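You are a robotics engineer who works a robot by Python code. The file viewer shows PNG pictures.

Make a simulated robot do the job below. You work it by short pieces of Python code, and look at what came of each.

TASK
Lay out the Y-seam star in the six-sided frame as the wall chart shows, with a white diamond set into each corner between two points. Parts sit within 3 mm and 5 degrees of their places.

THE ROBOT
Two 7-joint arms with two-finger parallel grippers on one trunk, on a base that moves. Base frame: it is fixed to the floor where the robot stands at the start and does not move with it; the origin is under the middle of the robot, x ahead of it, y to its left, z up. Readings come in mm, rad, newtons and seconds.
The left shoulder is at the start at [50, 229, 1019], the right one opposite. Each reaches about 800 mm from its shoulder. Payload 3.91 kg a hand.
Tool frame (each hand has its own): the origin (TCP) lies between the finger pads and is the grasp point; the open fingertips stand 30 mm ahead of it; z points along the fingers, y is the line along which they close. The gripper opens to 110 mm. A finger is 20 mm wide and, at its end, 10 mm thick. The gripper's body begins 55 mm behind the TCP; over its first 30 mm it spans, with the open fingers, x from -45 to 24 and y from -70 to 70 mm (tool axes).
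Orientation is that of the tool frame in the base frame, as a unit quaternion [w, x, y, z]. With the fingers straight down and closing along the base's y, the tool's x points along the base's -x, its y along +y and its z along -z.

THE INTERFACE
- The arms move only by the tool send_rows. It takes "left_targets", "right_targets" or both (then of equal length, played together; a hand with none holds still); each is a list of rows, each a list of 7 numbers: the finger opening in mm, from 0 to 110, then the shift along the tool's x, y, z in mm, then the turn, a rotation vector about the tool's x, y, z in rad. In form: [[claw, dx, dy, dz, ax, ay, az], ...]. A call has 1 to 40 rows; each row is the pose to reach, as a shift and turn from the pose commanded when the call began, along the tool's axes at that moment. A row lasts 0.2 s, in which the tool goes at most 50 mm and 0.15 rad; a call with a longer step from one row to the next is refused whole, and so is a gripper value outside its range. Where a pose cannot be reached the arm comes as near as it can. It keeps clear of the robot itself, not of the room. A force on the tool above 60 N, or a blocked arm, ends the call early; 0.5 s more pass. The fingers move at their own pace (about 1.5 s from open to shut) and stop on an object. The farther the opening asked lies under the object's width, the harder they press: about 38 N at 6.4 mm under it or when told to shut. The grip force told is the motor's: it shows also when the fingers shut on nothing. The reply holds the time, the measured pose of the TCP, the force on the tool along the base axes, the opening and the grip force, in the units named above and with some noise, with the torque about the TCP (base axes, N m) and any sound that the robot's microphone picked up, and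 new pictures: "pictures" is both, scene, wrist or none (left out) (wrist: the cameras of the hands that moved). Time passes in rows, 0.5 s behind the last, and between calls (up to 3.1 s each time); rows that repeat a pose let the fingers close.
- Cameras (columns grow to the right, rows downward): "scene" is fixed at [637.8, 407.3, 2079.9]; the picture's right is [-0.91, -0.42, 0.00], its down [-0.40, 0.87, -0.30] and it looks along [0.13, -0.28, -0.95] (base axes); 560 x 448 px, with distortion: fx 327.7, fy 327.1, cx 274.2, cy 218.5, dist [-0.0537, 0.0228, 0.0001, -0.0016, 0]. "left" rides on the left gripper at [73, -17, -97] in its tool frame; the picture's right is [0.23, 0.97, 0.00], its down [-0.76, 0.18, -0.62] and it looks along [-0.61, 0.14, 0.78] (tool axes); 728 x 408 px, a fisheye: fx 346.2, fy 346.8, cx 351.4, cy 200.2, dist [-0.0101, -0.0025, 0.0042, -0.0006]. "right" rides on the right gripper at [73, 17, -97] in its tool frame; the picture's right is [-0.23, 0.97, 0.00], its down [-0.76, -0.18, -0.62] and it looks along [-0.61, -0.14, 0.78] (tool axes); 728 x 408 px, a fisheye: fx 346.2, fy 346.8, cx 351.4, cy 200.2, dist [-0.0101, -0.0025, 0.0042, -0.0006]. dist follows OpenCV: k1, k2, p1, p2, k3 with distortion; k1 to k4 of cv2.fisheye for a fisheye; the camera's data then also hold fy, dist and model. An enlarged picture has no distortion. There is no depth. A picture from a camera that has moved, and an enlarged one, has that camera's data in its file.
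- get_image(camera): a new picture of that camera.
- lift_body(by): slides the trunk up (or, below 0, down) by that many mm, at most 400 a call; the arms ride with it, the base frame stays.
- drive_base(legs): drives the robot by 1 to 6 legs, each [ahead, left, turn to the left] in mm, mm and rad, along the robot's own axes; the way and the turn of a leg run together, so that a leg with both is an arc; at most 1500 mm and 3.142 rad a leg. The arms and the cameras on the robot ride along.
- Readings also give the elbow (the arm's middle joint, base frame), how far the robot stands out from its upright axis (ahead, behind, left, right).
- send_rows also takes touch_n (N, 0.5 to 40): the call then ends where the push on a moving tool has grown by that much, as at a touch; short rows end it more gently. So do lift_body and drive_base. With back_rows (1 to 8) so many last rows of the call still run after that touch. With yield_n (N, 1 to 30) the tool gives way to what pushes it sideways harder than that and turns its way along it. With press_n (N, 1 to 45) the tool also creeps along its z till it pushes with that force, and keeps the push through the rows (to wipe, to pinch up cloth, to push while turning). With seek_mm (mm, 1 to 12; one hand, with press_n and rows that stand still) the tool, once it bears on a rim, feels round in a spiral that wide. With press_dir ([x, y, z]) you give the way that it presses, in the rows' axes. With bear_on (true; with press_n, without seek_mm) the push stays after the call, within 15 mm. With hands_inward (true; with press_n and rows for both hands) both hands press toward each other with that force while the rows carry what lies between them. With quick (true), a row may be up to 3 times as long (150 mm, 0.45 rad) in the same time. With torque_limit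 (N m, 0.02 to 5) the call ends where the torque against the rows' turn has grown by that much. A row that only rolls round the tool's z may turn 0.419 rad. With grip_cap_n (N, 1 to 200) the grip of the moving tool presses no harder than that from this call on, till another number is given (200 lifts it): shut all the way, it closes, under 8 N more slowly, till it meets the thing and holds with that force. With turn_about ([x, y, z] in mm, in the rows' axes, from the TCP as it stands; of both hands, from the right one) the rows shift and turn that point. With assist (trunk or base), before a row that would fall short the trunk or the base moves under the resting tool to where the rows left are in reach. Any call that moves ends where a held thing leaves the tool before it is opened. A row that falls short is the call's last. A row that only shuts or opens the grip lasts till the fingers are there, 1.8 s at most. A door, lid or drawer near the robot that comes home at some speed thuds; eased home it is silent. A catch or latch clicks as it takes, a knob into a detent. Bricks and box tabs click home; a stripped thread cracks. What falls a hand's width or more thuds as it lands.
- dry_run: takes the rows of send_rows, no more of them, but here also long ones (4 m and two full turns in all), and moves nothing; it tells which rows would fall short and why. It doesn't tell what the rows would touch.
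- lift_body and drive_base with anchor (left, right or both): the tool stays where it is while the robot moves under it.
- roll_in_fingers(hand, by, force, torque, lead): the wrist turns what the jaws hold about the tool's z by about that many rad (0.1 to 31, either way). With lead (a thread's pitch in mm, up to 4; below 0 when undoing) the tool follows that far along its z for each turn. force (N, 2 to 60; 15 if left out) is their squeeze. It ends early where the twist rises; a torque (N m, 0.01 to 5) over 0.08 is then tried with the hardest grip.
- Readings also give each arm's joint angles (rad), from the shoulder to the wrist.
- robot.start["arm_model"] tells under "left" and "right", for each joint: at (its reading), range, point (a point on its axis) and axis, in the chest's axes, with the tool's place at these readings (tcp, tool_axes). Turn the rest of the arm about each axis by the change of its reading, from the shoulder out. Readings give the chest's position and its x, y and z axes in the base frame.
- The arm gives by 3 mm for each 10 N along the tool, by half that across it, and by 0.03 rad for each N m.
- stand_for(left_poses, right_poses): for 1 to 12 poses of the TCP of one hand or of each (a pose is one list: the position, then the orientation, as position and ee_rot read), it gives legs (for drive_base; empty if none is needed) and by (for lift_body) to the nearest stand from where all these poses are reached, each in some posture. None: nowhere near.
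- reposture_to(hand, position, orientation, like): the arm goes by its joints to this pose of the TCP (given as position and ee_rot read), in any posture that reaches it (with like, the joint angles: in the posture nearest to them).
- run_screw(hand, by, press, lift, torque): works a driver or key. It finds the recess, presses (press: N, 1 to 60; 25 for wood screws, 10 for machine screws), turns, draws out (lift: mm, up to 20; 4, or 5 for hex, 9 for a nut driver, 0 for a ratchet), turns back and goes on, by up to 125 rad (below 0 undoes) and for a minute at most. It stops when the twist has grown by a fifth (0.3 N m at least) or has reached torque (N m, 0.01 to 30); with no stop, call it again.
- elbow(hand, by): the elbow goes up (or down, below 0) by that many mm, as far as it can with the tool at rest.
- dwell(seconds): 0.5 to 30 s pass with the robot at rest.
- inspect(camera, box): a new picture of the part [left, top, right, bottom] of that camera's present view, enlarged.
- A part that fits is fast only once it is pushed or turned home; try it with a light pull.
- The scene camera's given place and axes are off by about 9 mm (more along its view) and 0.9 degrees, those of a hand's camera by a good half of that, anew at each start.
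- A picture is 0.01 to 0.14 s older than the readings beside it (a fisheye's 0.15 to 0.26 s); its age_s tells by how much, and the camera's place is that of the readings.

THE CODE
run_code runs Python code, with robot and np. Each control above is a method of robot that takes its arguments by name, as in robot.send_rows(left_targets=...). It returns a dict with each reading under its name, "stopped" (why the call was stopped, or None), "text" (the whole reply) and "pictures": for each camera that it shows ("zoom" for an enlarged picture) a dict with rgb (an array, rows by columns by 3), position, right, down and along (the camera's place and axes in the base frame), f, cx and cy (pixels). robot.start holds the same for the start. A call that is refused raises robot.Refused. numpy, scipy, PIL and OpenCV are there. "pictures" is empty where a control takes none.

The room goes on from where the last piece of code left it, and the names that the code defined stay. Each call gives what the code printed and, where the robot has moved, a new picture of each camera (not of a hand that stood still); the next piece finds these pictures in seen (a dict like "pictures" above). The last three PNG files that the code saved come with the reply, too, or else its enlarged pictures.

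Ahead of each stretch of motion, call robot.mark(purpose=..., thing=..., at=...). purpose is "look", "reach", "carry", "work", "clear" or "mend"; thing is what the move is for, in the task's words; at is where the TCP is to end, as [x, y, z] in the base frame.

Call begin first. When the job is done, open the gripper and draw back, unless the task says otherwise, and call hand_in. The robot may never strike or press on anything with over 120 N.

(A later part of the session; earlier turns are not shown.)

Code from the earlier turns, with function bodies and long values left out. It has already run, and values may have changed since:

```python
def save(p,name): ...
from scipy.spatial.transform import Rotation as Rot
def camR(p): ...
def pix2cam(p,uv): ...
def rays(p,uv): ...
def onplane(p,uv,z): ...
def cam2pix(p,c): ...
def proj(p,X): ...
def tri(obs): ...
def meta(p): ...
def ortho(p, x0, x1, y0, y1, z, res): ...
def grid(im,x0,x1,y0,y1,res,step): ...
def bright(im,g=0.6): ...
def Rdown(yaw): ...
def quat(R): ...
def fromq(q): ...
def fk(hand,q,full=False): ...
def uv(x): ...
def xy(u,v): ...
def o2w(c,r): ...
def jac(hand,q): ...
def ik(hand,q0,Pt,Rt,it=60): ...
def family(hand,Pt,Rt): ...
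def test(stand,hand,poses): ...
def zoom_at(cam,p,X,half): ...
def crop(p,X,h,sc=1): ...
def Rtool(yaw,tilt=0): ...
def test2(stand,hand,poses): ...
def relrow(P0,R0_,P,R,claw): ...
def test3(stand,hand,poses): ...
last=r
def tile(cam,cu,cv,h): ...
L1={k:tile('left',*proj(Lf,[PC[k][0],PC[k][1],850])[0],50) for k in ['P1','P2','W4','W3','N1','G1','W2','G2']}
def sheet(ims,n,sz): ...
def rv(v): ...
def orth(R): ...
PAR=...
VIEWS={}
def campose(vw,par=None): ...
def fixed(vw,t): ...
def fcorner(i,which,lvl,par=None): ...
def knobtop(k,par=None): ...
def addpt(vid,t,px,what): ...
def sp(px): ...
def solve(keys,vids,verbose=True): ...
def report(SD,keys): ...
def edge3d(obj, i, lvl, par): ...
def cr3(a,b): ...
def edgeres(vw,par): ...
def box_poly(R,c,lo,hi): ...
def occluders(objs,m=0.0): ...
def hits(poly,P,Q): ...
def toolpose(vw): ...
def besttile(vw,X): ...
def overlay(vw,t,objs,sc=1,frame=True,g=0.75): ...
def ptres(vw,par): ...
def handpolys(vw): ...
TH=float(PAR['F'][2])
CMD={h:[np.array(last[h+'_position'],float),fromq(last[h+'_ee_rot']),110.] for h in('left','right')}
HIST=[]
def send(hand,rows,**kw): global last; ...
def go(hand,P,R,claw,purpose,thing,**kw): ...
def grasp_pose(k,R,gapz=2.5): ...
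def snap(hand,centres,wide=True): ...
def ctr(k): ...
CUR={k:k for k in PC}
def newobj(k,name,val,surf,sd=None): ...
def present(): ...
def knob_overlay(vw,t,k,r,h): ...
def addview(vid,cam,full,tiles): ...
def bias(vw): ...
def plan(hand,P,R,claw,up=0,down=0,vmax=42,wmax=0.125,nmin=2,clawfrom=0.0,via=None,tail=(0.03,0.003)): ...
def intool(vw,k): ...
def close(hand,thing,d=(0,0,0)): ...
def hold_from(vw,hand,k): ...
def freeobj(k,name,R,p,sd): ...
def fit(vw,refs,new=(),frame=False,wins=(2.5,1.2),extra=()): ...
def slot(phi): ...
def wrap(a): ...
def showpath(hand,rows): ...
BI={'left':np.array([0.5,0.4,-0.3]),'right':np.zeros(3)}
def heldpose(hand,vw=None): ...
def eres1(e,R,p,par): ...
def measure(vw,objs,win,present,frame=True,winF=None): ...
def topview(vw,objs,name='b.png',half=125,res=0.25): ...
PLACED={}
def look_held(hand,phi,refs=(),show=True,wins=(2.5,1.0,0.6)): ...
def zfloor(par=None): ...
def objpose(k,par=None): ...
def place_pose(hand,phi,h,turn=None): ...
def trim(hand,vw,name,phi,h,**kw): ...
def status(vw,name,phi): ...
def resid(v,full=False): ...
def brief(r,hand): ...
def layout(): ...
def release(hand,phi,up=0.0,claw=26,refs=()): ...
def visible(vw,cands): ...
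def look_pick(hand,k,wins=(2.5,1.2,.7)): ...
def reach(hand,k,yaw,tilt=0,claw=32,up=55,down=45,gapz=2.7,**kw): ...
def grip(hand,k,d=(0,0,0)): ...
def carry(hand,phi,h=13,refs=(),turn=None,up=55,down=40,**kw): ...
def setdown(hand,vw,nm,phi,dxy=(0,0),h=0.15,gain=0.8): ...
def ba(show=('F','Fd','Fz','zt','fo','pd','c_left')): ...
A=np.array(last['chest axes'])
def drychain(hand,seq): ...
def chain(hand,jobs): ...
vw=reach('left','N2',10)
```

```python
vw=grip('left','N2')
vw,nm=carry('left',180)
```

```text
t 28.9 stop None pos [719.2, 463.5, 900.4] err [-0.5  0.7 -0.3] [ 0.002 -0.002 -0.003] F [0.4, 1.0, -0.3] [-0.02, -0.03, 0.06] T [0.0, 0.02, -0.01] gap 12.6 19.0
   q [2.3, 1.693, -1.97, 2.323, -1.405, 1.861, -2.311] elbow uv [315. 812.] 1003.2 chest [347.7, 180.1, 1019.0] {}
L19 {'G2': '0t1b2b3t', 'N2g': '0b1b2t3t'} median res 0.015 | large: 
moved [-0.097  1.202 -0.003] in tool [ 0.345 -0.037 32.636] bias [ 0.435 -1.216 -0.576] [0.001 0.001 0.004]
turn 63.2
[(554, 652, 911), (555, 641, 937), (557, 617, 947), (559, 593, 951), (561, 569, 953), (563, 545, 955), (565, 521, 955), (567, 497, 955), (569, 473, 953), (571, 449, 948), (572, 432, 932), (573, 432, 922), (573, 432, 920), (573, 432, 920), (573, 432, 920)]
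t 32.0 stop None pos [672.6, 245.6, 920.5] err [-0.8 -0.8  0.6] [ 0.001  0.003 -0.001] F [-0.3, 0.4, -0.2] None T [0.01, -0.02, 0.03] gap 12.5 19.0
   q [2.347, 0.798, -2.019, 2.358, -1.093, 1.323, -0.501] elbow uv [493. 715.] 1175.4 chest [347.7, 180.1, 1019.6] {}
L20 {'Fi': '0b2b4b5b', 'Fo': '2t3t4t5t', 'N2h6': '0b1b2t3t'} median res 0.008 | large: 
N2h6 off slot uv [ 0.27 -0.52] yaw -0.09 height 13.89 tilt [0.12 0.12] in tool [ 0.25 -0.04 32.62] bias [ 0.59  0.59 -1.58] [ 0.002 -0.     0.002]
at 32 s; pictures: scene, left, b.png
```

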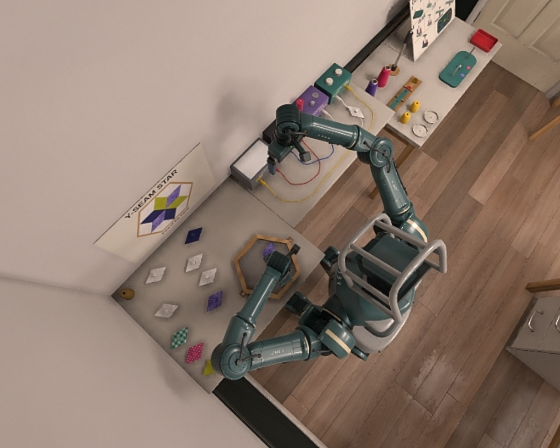

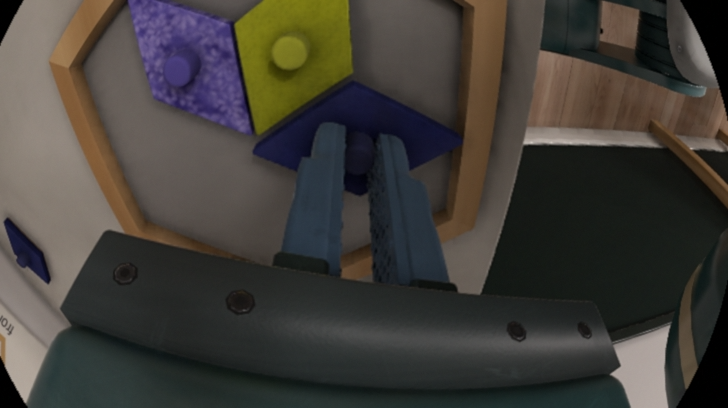

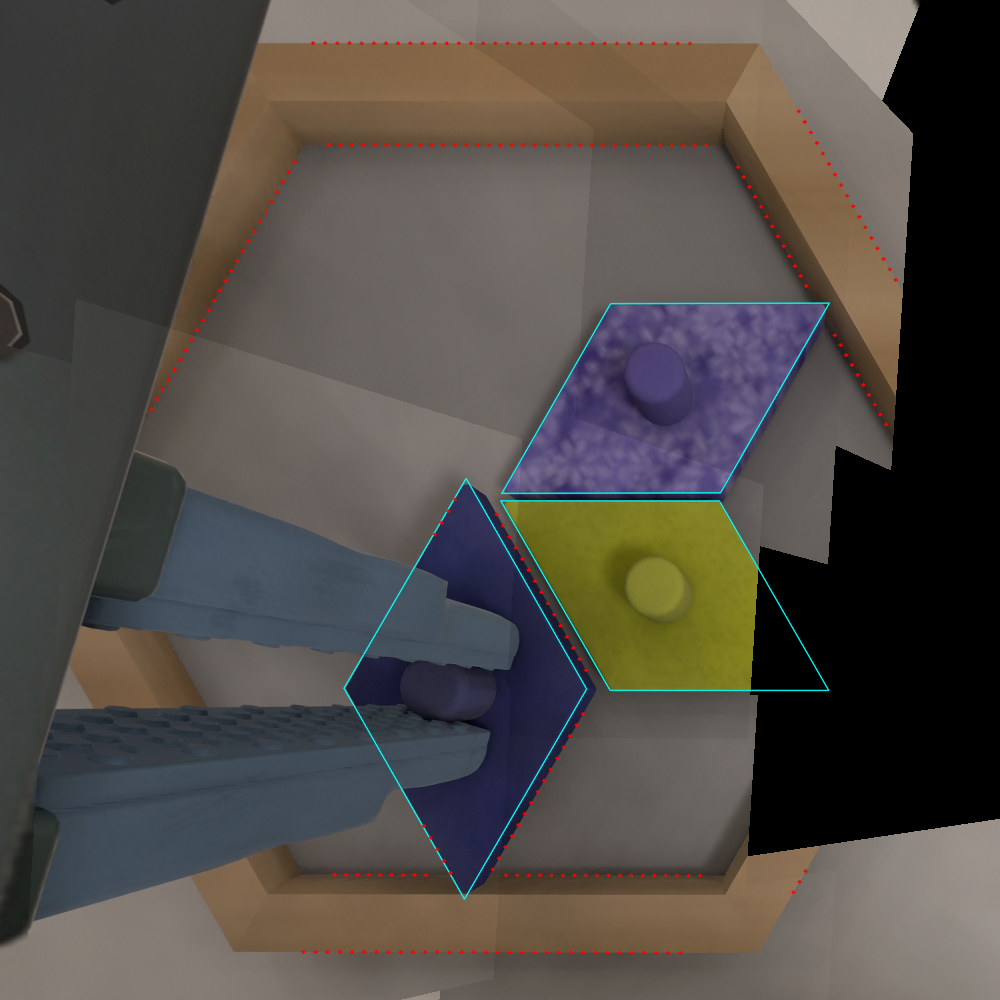

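```python
def setdown(hand,vw,nm,phi,dxy=(0,0),h=0.4,gain=0.85,tol=0.6):
    trim(hand,vw,nm,phi,h,gain=gain,level=False,dxy=dxy,tail=(0.06,0.01),nmin=3)
    vw,nm=look_held(hand,phi,show=False)
    s=slot(phi); v=PAR[nm]
    if np.linalg.norm(v[:2]-s[:2]-dxy)<tol and abs(wrap(v[2]-s[2]))<0.012 and v[3]-zfloor()<1.1 and last[hand+'_force'][2]<5:
        return release(hand,phi),None
    topview(vw,[nm]+[CUR[j] for j in PLACED]); print('NOT RELEASED'); return vw,nm
vw,nm=setdown('left',vw,nm,180)
```

```text
shift [ -0.09   0.49 -13.49] turn [0.    0.    0.001]
t 33.1 stop None pos [671.0, 247.2, 907.8] err [-2.3  0.3  1.4] [-0.    -0.    -0.004] F [-0.9, -0.1, 0.2] None T [0.01, -0.01, 0.0] gap 12.5 19.9
   q [2.32, 0.794, -2.039, 2.374, -1.136, 1.297, -0.483] elbow uv [499. 713.] 1169.4 chest [347.7, 180.1, 1019.6] {}
L21 {'Fi': '0b2b4b5b', 'Fo': '2t3t4t5t', 'N2h7': '0b2t3t'} median res 0.007 | large: 
N2h7 off slot uv [-0.07 -0.3 ] yaw -0.18 height 0.74 tilt [0.12 0.04] in tool [ 0.24 -0.03 32.62] bias [ 0.74  0.83 -1.91] [ 0.    -0.     0.004]
t 33.7 stop None pos [671.1, 247.1, 907.8] err [-2.2  0.2  1.4] [-0.001  0.002 -0.003] F [0.1, 0.8, 0.3] [0.24, 0.16, 0.1] T [-0.04, 0.0, 0.0] gap 26.3 0.1
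   q [2.318, 0.794, -2.039, 2.374, -1.136, 1.297, -0.483] elbow uv [499. 713.] 1169.4 chest [347.7, 180.0, 1019.6] {}
L22 {'Fi': '0b1b2b4b5b', 'Fo': '2t3t4t5t', 'N2p': '0b2t3t'} median res 0.008 | large: 
N2p off slot uv [-0.15 -0.21] yaw -0.18 height 0.0 tilt [0. 0.] in tool [ 0.82  0.38 32.81] bias [ 0.14  0.47 -1.36] [ 0.    -0.001  0.004]
at 34 s; pictures: scene, left, b.png
```

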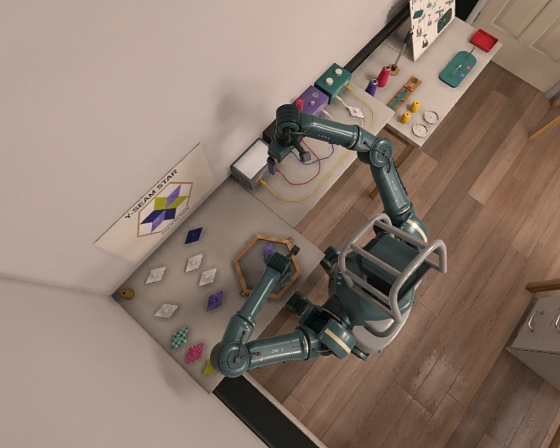

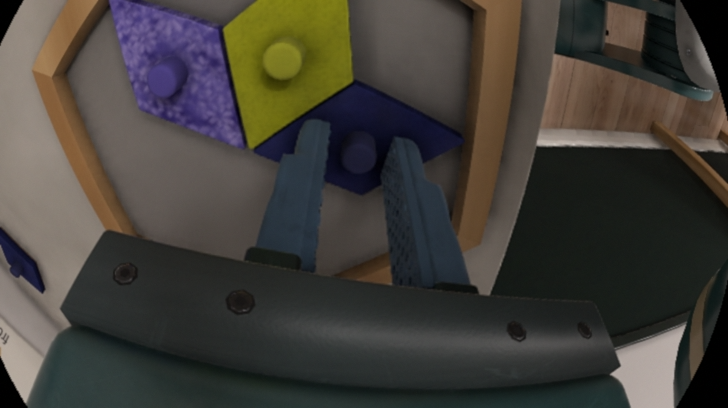

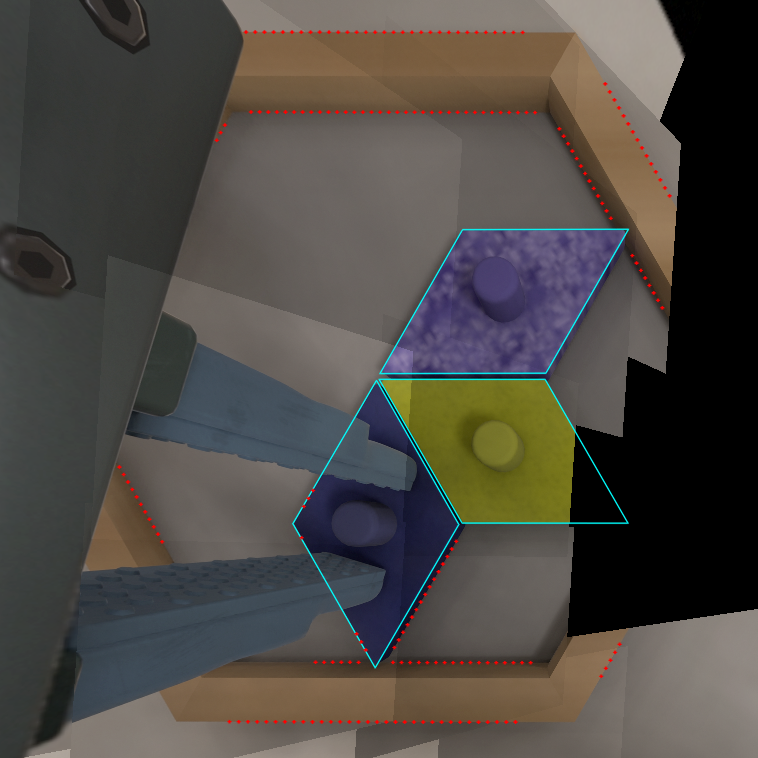

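```python
def pick(hand,k,yaw,tilt=0,**kw):
    vw=reach(hand,k,yaw,tilt,**kw); name=CUR[k]
    Rg=CMD[hand][1]; exp=Rg.inv().apply(objpose(name)[1]+[0,0,PAR['pd'][1]]-grasp_pose(name,Rg,kw.get('gapz',2.7))); d=intool(vw,name)-exp
    R,p=campose(vw); res=[np.abs(eres1(e,R,p,PAR)).max() for e in vw['obs'] if e['obj']==name]
    print('grasp offset',d,'stands out',last['stands out'])
    assert last['stopped'] is None and sum(x<0.3 for x in res)>=3 and abs(d[0])<2 and abs(d[1])<2 and -1.2<d[2]<2,'check before gripping'
    return grip(hand,k)
BI['left']=np.array([0.6,0.1,-0.8])
vw=pick('left','P2',10)
vw,nm=carry('left',120)
```

```text
[(572, 432, 917), (578, 443, 942), (590, 468, 949), (602, 492, 951), (614, 516, 952), (626, 540, 950), (638, 564, 949), (650, 588, 946), (661, 612, 941), (673, 637, 933), (681, 651, 912), (681, 651, 902), (681, 651, 901), (681, 651, 901)]
t 36.8 stop None pos [838.7, 425.9, 899.9] err [-2.1  0.9 -0.7] [-0.002 -0.004 -0.001] F [-0.8, 0.0, 0.4] None T [-0.02, -0.02, 0.04] gap 32.2 0.1
   q [2.194, 1.278, -2.068, 1.895, -1.377, 1.611, -2.403] elbow uv [416. 795.] 1070.8 chest [347.9, 180.0, 1018.8] {}
L23 {'W4': '1b2t', 'P2': '0b1b2t3t'} median res 0.033 | large: 
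plate top centre in tool [ 0.108 -0.481 32.63 ] bias [ 0.537 -0.454 -0.729]
grasp offset [ 0.108 -0.481 -0.07 ] stands out [536.0, 295.0, 587.0, 341.0]
t 38.2 stop None pos [838.7, 425.9, 899.8] err [-2.1  0.9 -0.8] [-0.002 -0.004 -0.001] F [-1.0, 0.7, -0.9] [-0.2, -0.16, 0.27] T [0.0, -0.04, 0.0] gap 12.2 19.9
   q [2.194, 1.278, -2.068, 1.895, -1.377, 1.611, -2.403] elbow uv [416. 795.] 1070.8 chest [347.9, 180.0, 1018.8] {}
L24 {'W4': '0b1b2t', 'P2g': '0b1b2t'} median res 0.023 | large: 
moved [-0.09   0.554  0.001] in tool [ 0.134 -0.034 32.027] bias [ 0.642 -0.539 -0.226] [0.002 0.003 0.001]
turn 23.5
[(681, 651, 911), (676, 640, 938), (659, 605, 951), (641, 568, 954), (624, 531, 954), (606, 494, 950), (597, 473, 931), (596, 473, 921), (596, 473, 919), (596, 473, 919), (596, 473, 919)]
t 40.5 stop None pos [706.8, 278.2, 918.2] err [-1.4 -0.5 -1. ] [-0.002  0.002 -0.004] F [-0.4, -0.3, 0.3] None T [0.0, 0.01, -0.01] gap 12.2 19.1
   q [2.29, 0.951, -2.009, 2.302, -1.159, 1.436, -1.34] elbow uv [477. 746.] 1140.7 chest [348.4, 180.2, 1020.2] {}
L25 {'Fi': '0b1b2b4b5b', 'Fo': '1t2t4t5t', 'P2h8': '0b1b2t'} median res 0.013 | large: 
P2h8 off slot uv [-0.23 -0.95] yaw -0.23 height 13.36 tilt [0.27 0.25] in tool [ 0.11 -0.02 31.95] bias [ 1.05  0.8  -1.08] [ 0.004 -0.002  0.003]
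at 41 s; pictures: scene, left, a.png, b.png
```

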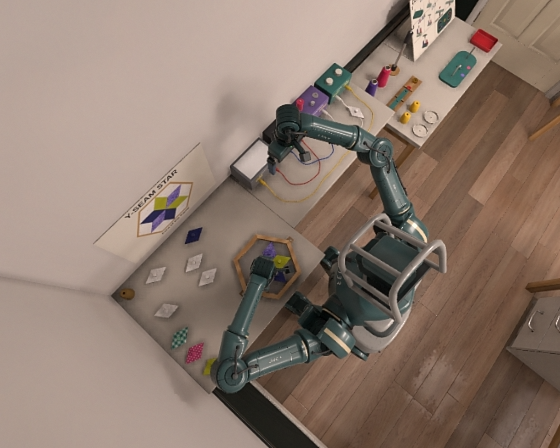

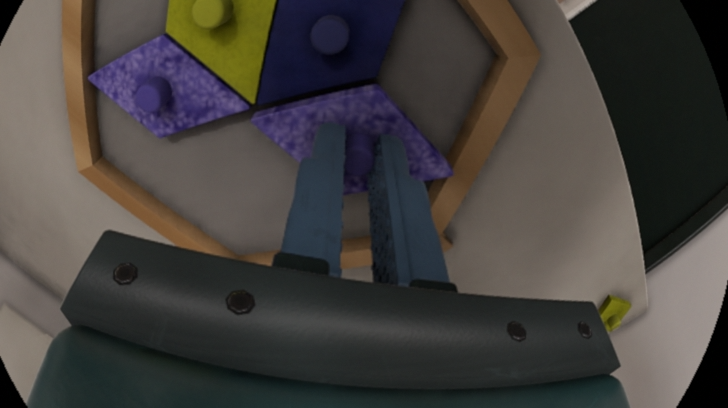

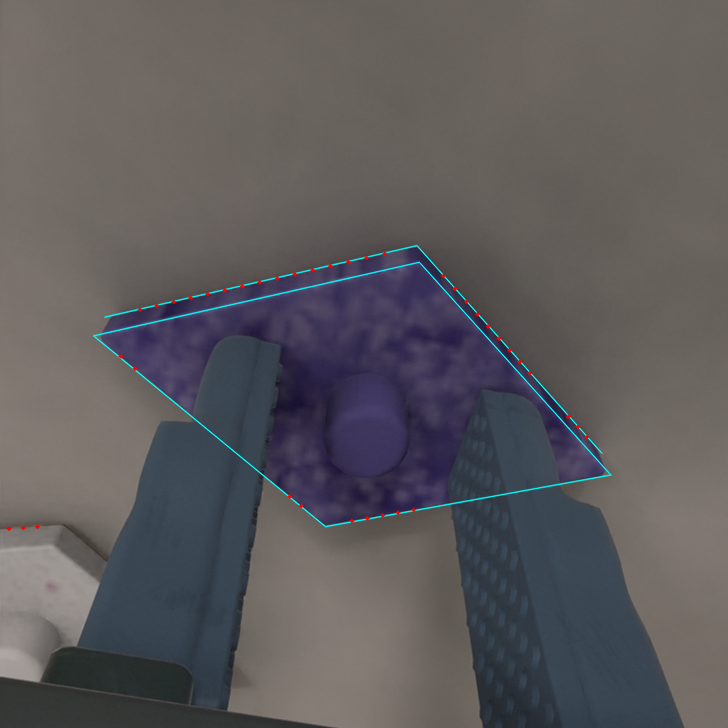

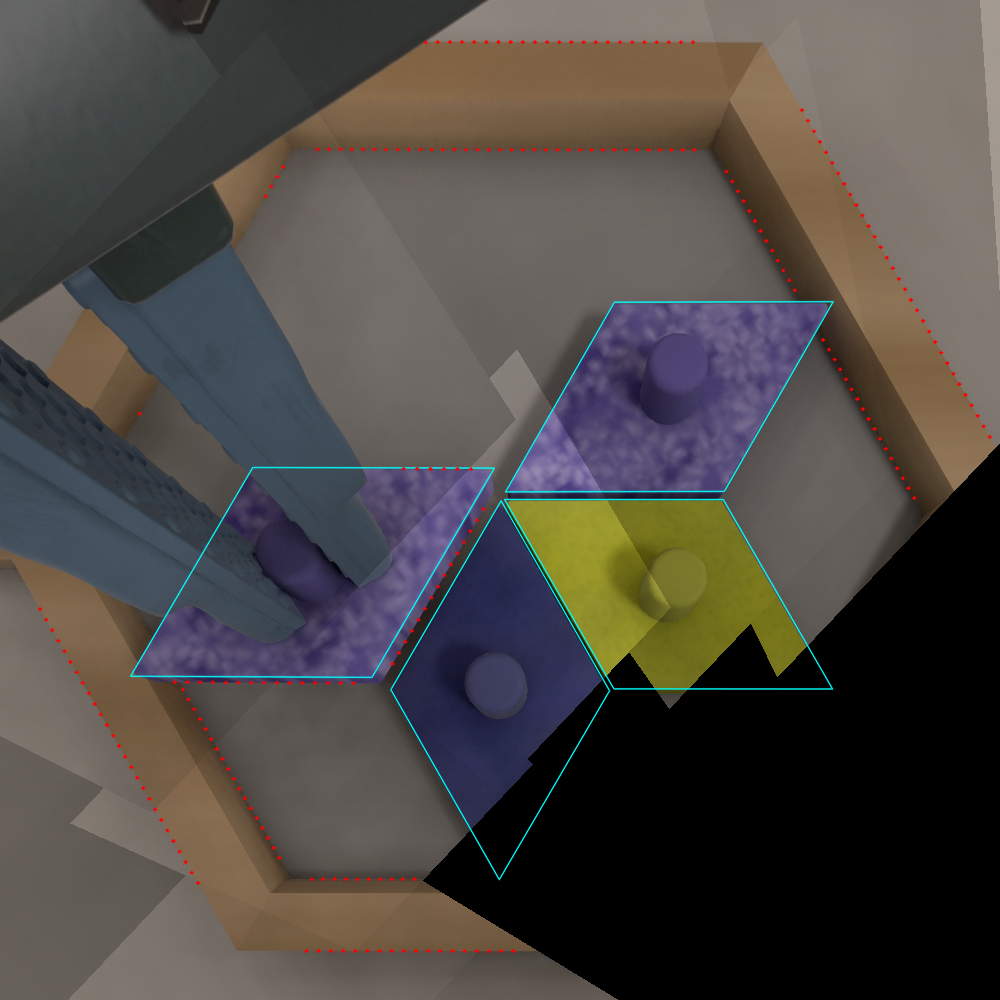

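```python
vw,nm=setdown('left',vw,nm,120,gain=0.9)
```

```text
shift [  0.44   0.76 -12.96] turn [0.    0.    0.004]
t 41.6 stop None pos [707.2, 279.3, 905.4] err [-1.4 -0.2 -0.8] [-0.003  0.004  0.002] F [0.2, -0.4, -0.1] None T [-0.05, -0.01, 0.0] gap 12.2 19.4
   q [2.262, 0.956, -2.028, 2.318, -1.199, 1.414, -1.325] elbow uv [478. 746.] 1135.7 chest [348.4, 180.2, 1020.2] {}
L26 {'Fi': '1b2b4b5b', 'Fo': '1t2t4t5t', 'P2h9': '0b2t'} median res 0.018 | large: 
P2h9 off slot uv [-0.09  0.89] yaw 0.21 height 0.96 tilt [0.32 0.21] in tool [ 0.13 -0.   31.91] bias [ 0.75 -0.12 -1.6 ] [ 0.003 -0.003 -0.002]
NOT RELEASED
at 42 s; pictures: scene, left, b.png
```

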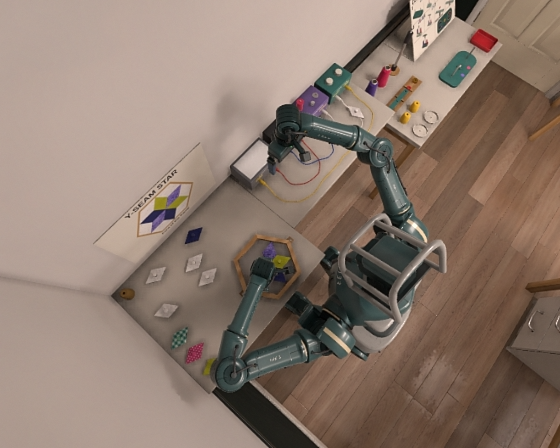

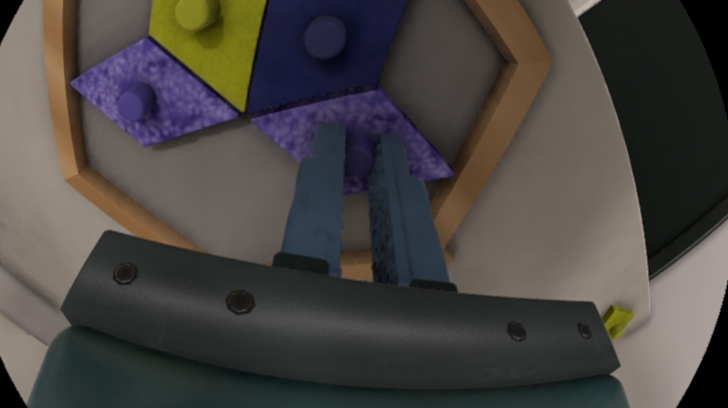

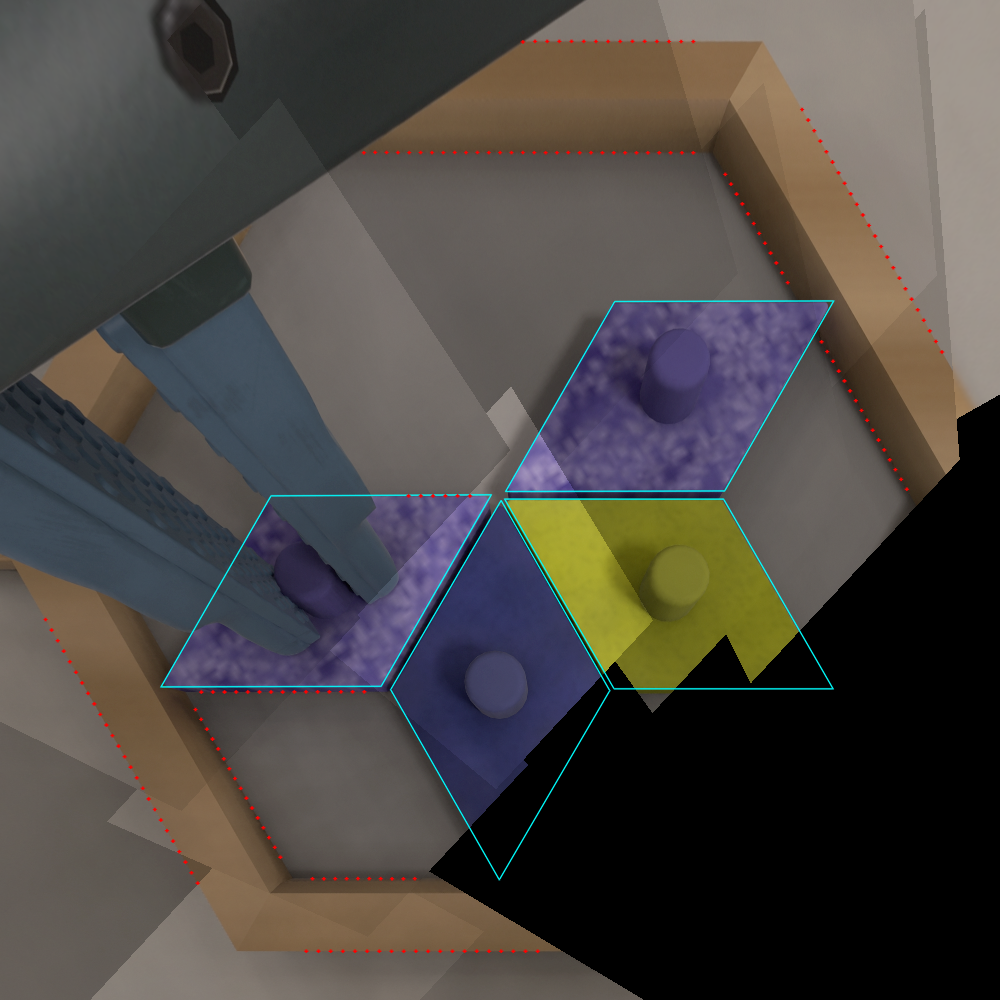

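```python
def nudge(hand,vw,nm,phi,dz=-0.2,dxy=(0,0),gain=1.0,tol=0.6):
    trim(hand,vw,nm,phi,PAR[nm][3]-zfloor()+dz,gain=gain,level=False,dxy=dxy,tail=(0.03,0.003),nmin=1)
    vw,nm=look_held(hand,phi,show=False)
    s=slot(phi); v=PAR[nm]
    if np.linalg.norm(v[:2]-s[:2]-dxy)<tol and abs(wrap(v[2]-s[2]))<0.012 and v[3]-zfloor()<1.1 and last[hand+'_force'][2]<5:
        return release(hand,phi),None
    topview(vw,[nm]+[CUR[j] for j in PLACED]); print('NOT RELEASED'); return vw,nm
vw,nm=nudge('left',vw,nm,120)
```

```text
shift [-0.17 -0.88 -0.2 ] turn [ 0.     0.    -0.004]
t 42.7 stop None pos [707.0, 279.6, 906.2] err [-1.5  1.   0.2] [-0.002  0.002 -0.002] F [-0.3, -0.3, 1.1] [0.3, -0.33, -0.21] T [0.0, -0.01, 0.01] gap 12.2 19.6
   q [2.26, 0.953, -2.025, 2.318, -1.199, 1.412, -1.328] elbow uv [479. 745.] 1134.7 chest [348.4, 180.2, 1020.2] {}
L27 {'Fi': '1b2b4b5b', 'Fo': '1t2t4t5t', 'P2h10': '0b2t'} median res 0.012 | large: 
P2h10 off slot uv [-0.21 -0.34] yaw -0.34 height -0.07 tilt [0.26 0.21] in tool [ 0.13 -0.   31.88] bias [ 1.09  0.16 -0.75] [ 0.003 -0.002  0.004]
t 43.3 stop None pos [707.5, 279.8, 906.4] err [-1.   1.2  0.4] [-0.002  0.002 -0.002] F [-0.4, 0.7, -0.3] [-0.01, -0.07, 0.3] T [0.01, -0.04, 0.01] gap 26.7 0.1
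   q [2.258, 0.953, -2.025, 2.316, -1.199, 1.412, -1.33] elbow uv [479. 745.] 1134.7 chest [348.4, 180.1, 1020.2] {}
L28 {'Fi': '0b1b2b4b5b', 'Fo': '0t1t2t4t5t', 'P2p': '0b2t3t'} median res 0.011 | large: 
P2p off slot uv [-0.04 -0.23] yaw -0.35 height 0.0 tilt [0. 0.] in tool [ 0.89  0.01 32.07] bias [ 0.18 -0.09 -1.01] [ 0.003 -0.002  0.004]
at 43 s; pictures: scene, left, b.png
```

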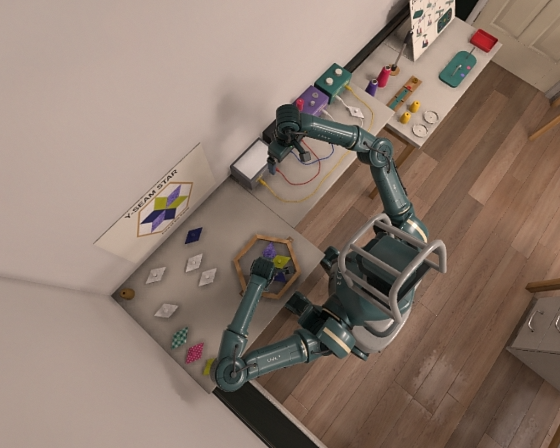

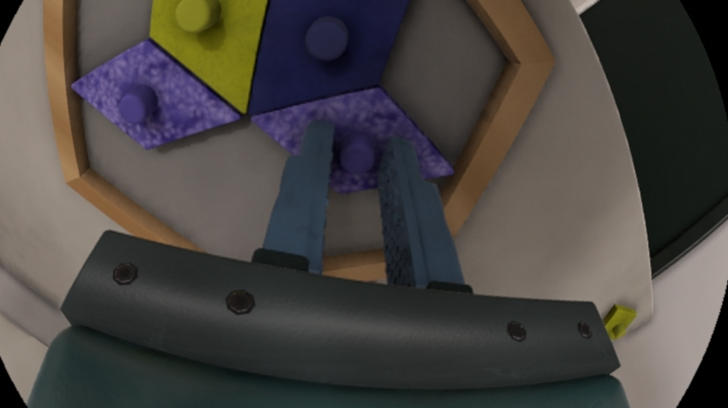

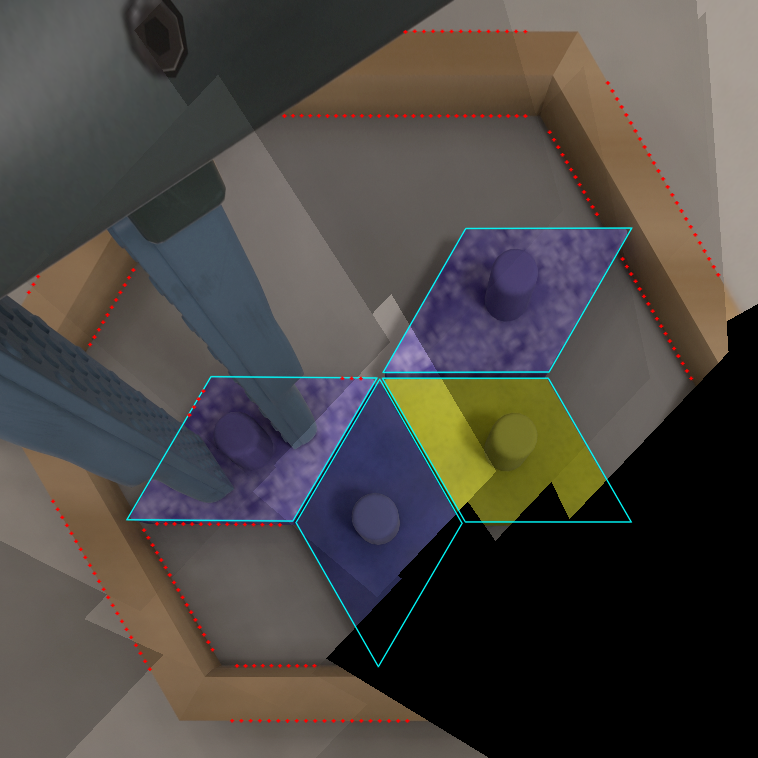

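```python
vw=pick('left','N1',12,10,gapz=2.0)
vw,nm=carry('left',60)
```

```text
[(597, 473, 916), (611, 475, 941), (650, 482, 950), (690, 489, 952), (730, 496, 951), (770, 503, 950), (809, 509, 947), (849, 516, 942), (888, 523, 933), (907, 526, 913), (908, 526, 903), (908, 526, 901), (908, 526, 901)]
t 46.0 stop None pos [1022.2, 239.5, 901.1] err [ 0.5  0.1 -0.1] [-0.002 -0.002 -0.005] F [0.2, 0.3, 0.8] None T [-0.01, 0.02, 0.01] gap 32.3 0.0
   q [1.883, 0.482, -1.965, 1.014, -1.316, 1.375, -2.468] elbow uv [598. 635.] 1099.6 chest [347.7, 178.7, 1019.3] {}
L29 {'W1': '0t1b2b3t', 'W3': '0t1b2b3t', 'N1': '0b1b2t3t'} median res 0.020 | large: 
plate top centre in tool [ 2.098 -0.311 35.584] bias [ 0.187 -0.283 -2.93 ]
grasp offset [ 0.708 -0.311  2.035] stands out [667.0, 295.0, 427.0, 341.0]
Traceback (most recent call last):
  File "code47", line 2, in <module>
    vw=pick('left','N1',12,10,gapz=2.0)
  File "code44", line 7, in pick
    assert last['stopped'] is None and sum(x<0.3 for x in res)>=3 and abs(d[0])<2 and abs(d[1])<2 and -1.2<d[2]<2,'check before gripping'
           ^^^^^^^^^^^^^^^^^^^^^^^^^^^^^^^^^^^^^^^^^^^^^^^^^^^^^^^^^^^^^^^^^^^^^^^^^^^^^^^^^^^^^^^^^^^^^^^^^^^^^^
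AssertionError: check before gripping
at 46 s; pictures: scene, left, a.png
```

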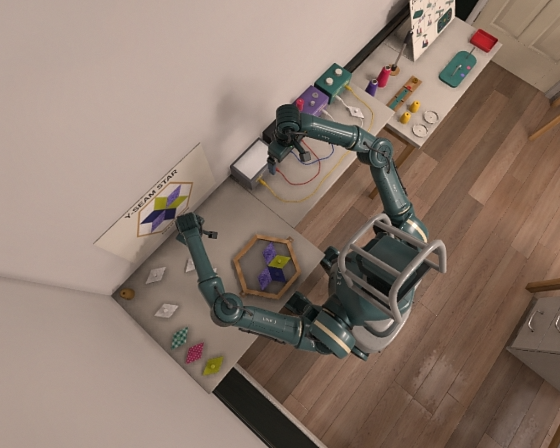

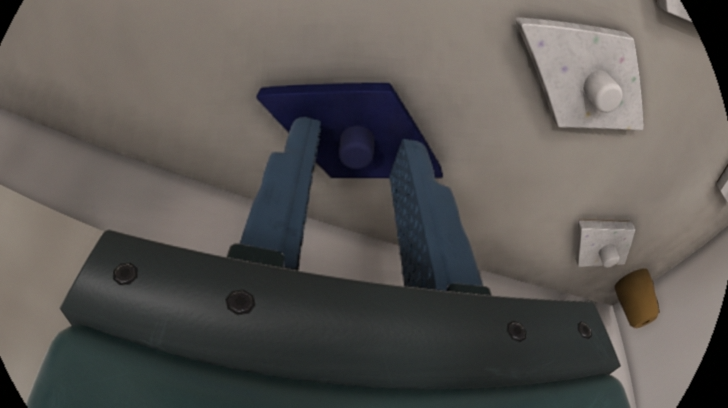

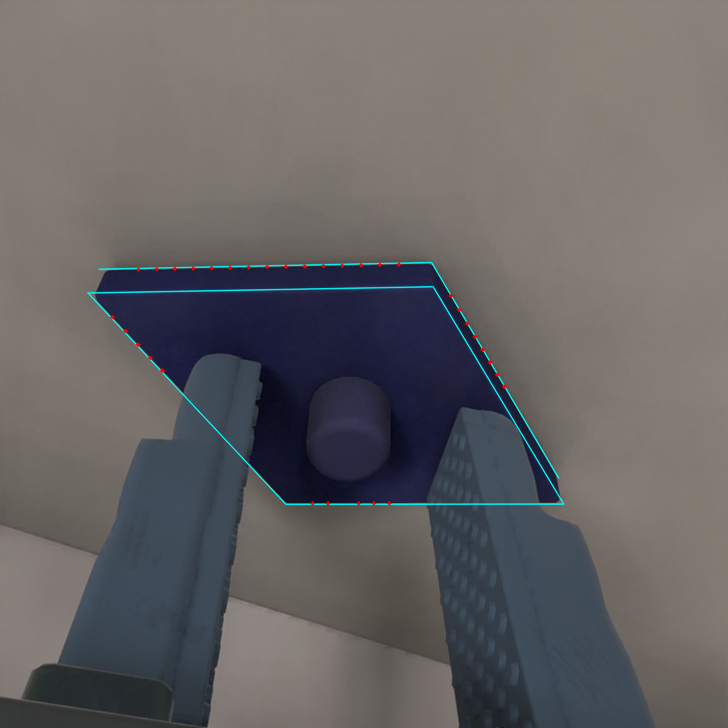

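```python
def pick(hand,k,yaw,tilt=0,**kw):
    vw=reach(hand,k,yaw,tilt,**kw); name=CUR[k]
    Rg=CMD[hand][1]; exp=Rg.inv().apply(objpose(name)[1]+[0,0,PAR['pd'][1]]-grasp_pose(name,Rg,kw.get('gapz',2.7))); d=intool(vw,name)-exp
    R,p=campose(vw); res=[np.abs(eres1(e,R,p,PAR)).max() for e in vw['obs'] if e['obj']==name]
    print('grasp offset',d,'stands out',last['stands out'])
    assert last['stopped'] is None and sum(x<0.3 for x in res)>=3 and abs(d[0])<2.5 and abs(d[1])<2 and -1.2<d[2]<3.5,'check before gripping'
    return grip(hand,k,tuple(Rg.inv().apply([0,0,-(d[2]-0.8)])) if d[2]>1.4 else (0,0,0))
vw=grip('left','N1',(0.2,0,1.2))
vw,nm=carry('left',60)
```

```text
t 47.4 stop None pos [1021.7, 239.0, 902.0] err [ 0.  -0.4  2. ] [-0.    -0.002 -0.004] F [-0.3, 0.0, 0.3] None T [0.04, -0.01, 0.03] gap 12.7 16.2
   q [1.881, 0.483, -1.967, 1.016, -1.318, 1.374, -2.466] elbow uv [598. 635.] 1099.6 chest [347.6, 178.7, 1019.3] {}
L30 {'W1': '0t1b2b3t', 'W3': '0t1b2b3t', 'N1g': '0b1b2t'} median res 0.013 | large: 
moved [-0.08   0.104 -0.002] in tool [ 1.985  0.237 32.52 ] bias [-0.016  0.238 -1.089] [0.001 0.001 0.003]
turn -27.6
[(908, 526, 910), (895, 524, 936), (858, 517, 948), (819, 509, 952), (780, 501, 954), (741, 493, 955), (702, 486, 953), (663, 478, 948), (641, 474, 931), (640, 473, 921), (640, 473, 920), (640, 473, 920), (640, 473, 920)]
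t 50.1 stop None pos [749.0, 266.7, 919.1] err [-1.4  0.2 -0.4] [-0.001  0.002  0.002] F [0.3, -0.6, -1.0] None T [0.0, 0.02, 0.0] gap 12.4 20.3
   q [2.192, 0.988, -1.93, 2.267, -1.344, 1.391, -2.204] elbow uv [481. 755.] 1121.5 chest [348.2, 179.8, 1019.8] {}
L31 {'Fi': '0b1b3b4b5b', 'Fo': '0t1t3t4t5t', 'N1h11': '0b1b2t'} median res 0.008 | large: 
N1h11 off slot uv [-1.03  0.58] yaw 0.1 height 13.26 tilt [ 0.32 -0.15] in tool [ 1.99 -0.02 32.49] bias [ 1.07 -0.92 -1.05] [-0.001 -0.005 -0.002]
at 50 s; pictures: scene, left, b.png
```

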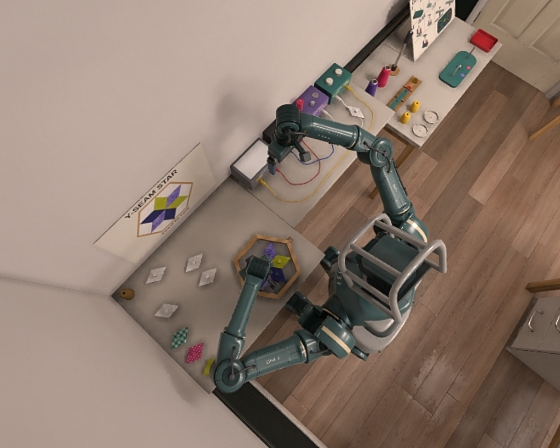

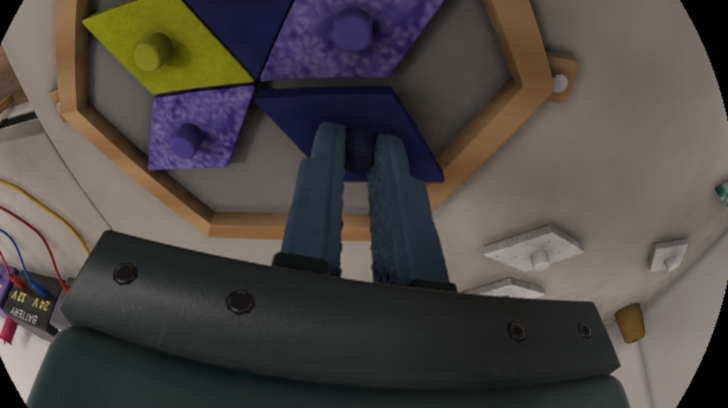

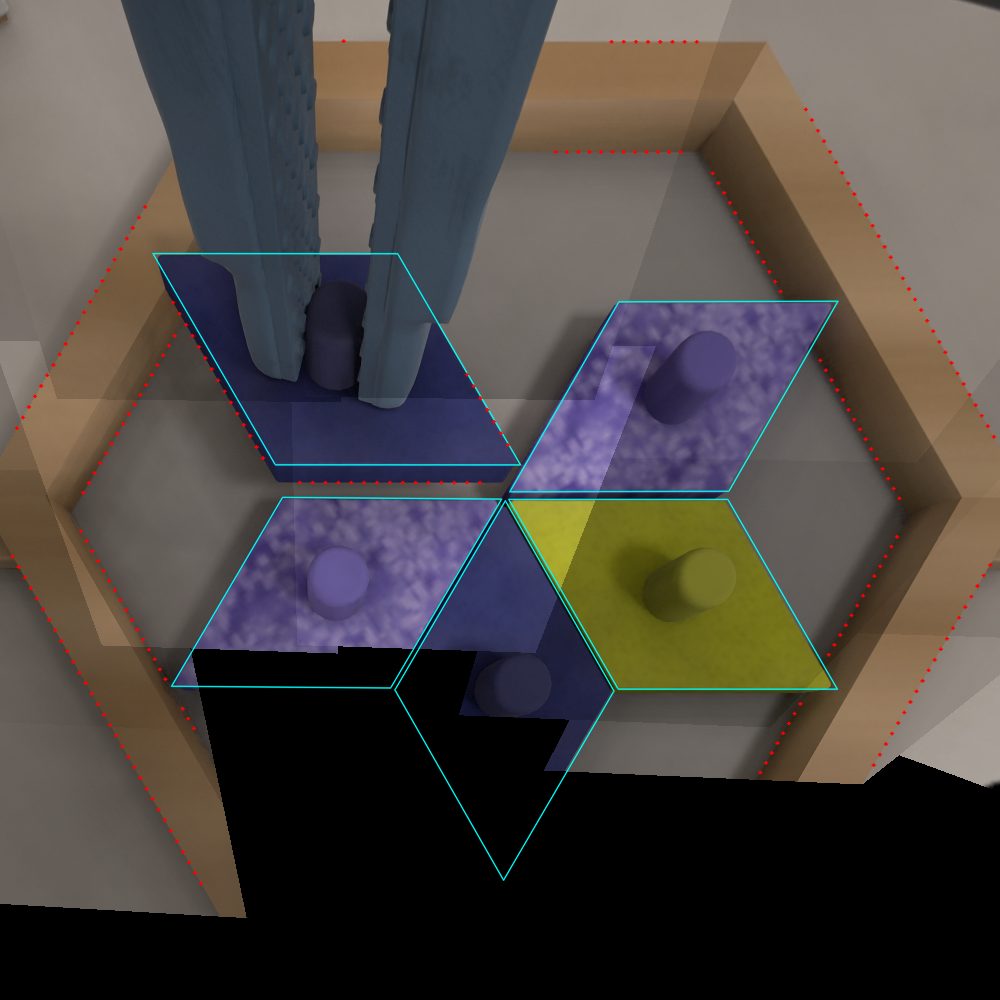

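```python
vw,nm=setdown('left',vw,nm,60,gain=0.75,h=0.6)
```

```text
shift [  0.62  -0.64 -12.66] turn [ 0.     0.    -0.001]
t 51.2 stop None pos [750.2, 265.6, 907.0] err [-0.8 -0.3  0.1] [0.001 0.003 0.005] F [-0.4, -0.8, -0.6] None T [0.01, -0.01, 0.04] gap 12.4 20.5
   q [2.183, 0.983, -1.97, 2.276, -1.377, 1.354, -2.196] elbow uv [481. 754.] 1122.6 chest [348.2, 179.8, 1020.2] {}
L32 {'Fi': '0b1b3b4b5b', 'Fo': '0t1t3t4t5t', 'N1h12': '0b2t'} median res 0.012 | large: 
N1h12 off slot uv [0.64 0.3 ] yaw 0.15 height 0.8 tilt [ 0.37 -0.16] in tool [ 1.99 -0.01 32.47] bias [ 0.14 -0.77 -1.24] [-0.002 -0.006 -0.004]
NOT RELEASED
at 51 s; pictures: scene, left, b.png
```

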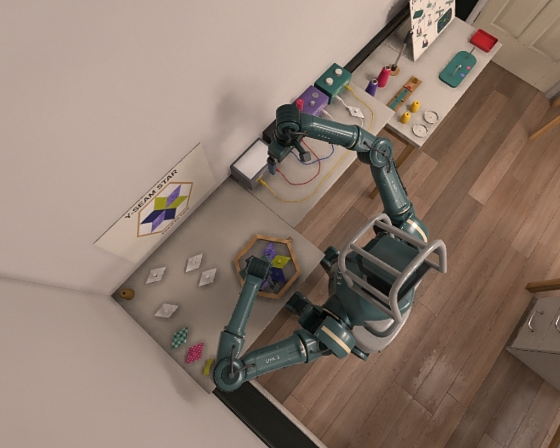

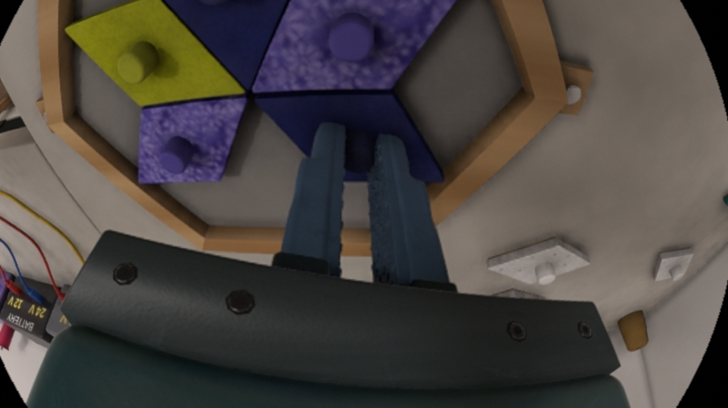

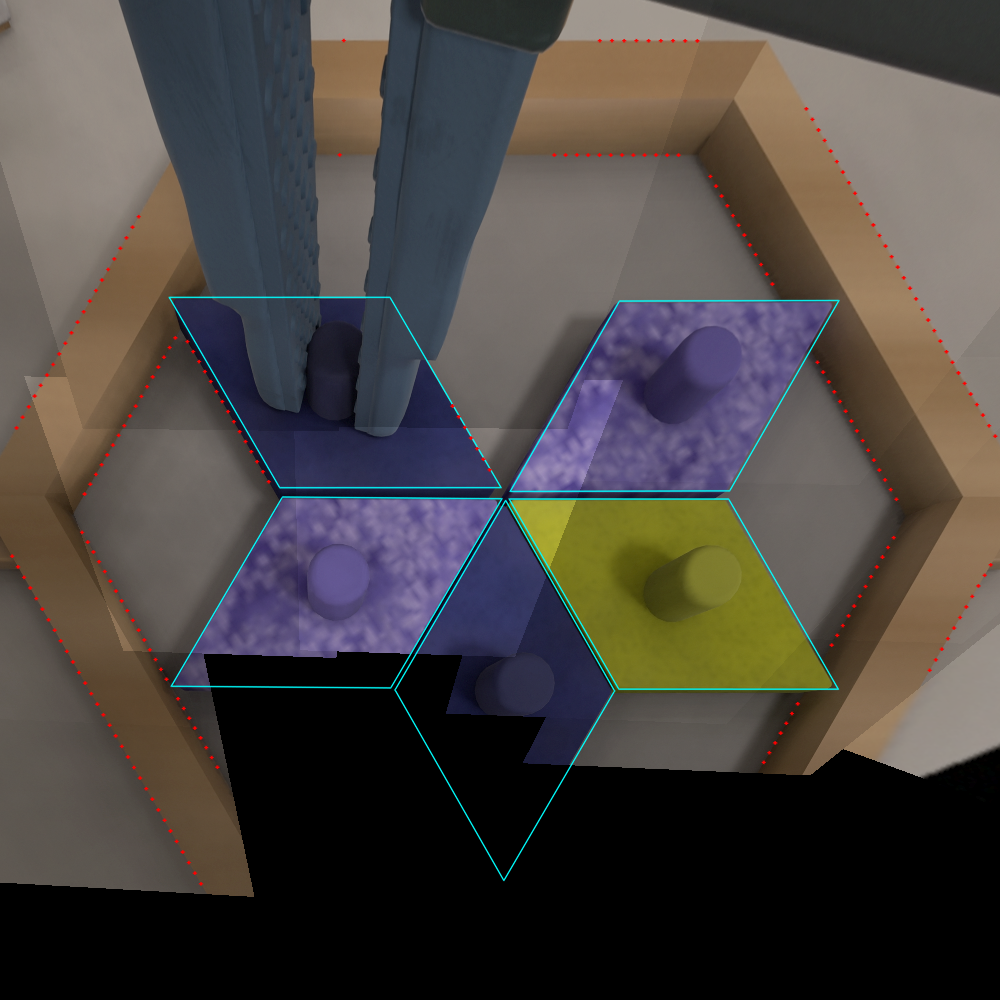

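```python
vw,nm=nudge('left',vw,nm,60,gain=0.85,dz=-0.1)
```

```text
shift [-0.59 -0.08 -0.1 ] turn [ 0.     0.    -0.002]
t 52.3 stop None pos [750.2, 265.6, 906.9] err [-0.2 -0.2  0.1] [ 0.     0.003 -0.003] F [0.7, -0.2, -0.6] None T [-0.01, 0.02, -0.02] gap 12.4 20.3
   q [2.183, 0.983, -1.969, 2.274, -1.377, 1.354, -2.204] elbow uv [481. 754.] 1122.6 chest [348.2, 179.9, 1020.2] {}
L33 {'Fi': '0b1b3b4b5b', 'Fo': '0t1t3t4t5t', 'N1h13': '0b2t'} median res 0.007 | large: 
N1h13 off slot uv [ 0.24 -0.25] yaw -0.42 height 0.44 tilt [ 0.32 -0.14] in tool [ 1.99 -0.01 32.46] bias [ 0.1  -0.47 -0.96] [-0.002 -0.005  0.003]
t 52.9 stop None pos [750.2, 265.7, 906.9] err [-0.2 -0.1  0.1] [ 0.     0.003 -0.003] F [-0.4, 0.5, -0.4] [0.22, 0.06, 0.24] T [0.0, 0.02, -0.01] gap 26.6 0.1
   q [2.182, 0.983, -1.969, 2.274, -1.377, 1.354, -2.204] elbow uv [481. 754.] 1122.6 chest [348.2, 179.9, 1020.2] {}
L34 {'Fi': '0b1b3b4b5b', 'Fo': '0t1t3t4t5t', 'N1p': '0b2t3t'} median res 0.007 | large: 
N1p off slot uv [ 0.25 -0.18] yaw -0.43 height 0.0 tilt [0. 0.] in tool [ 2.1   0.   32.85] bias [ 0.08 -0.52 -0.93] [-0.001 -0.005  0.003]
at 53 s; pictures: scene, left, b.png
```

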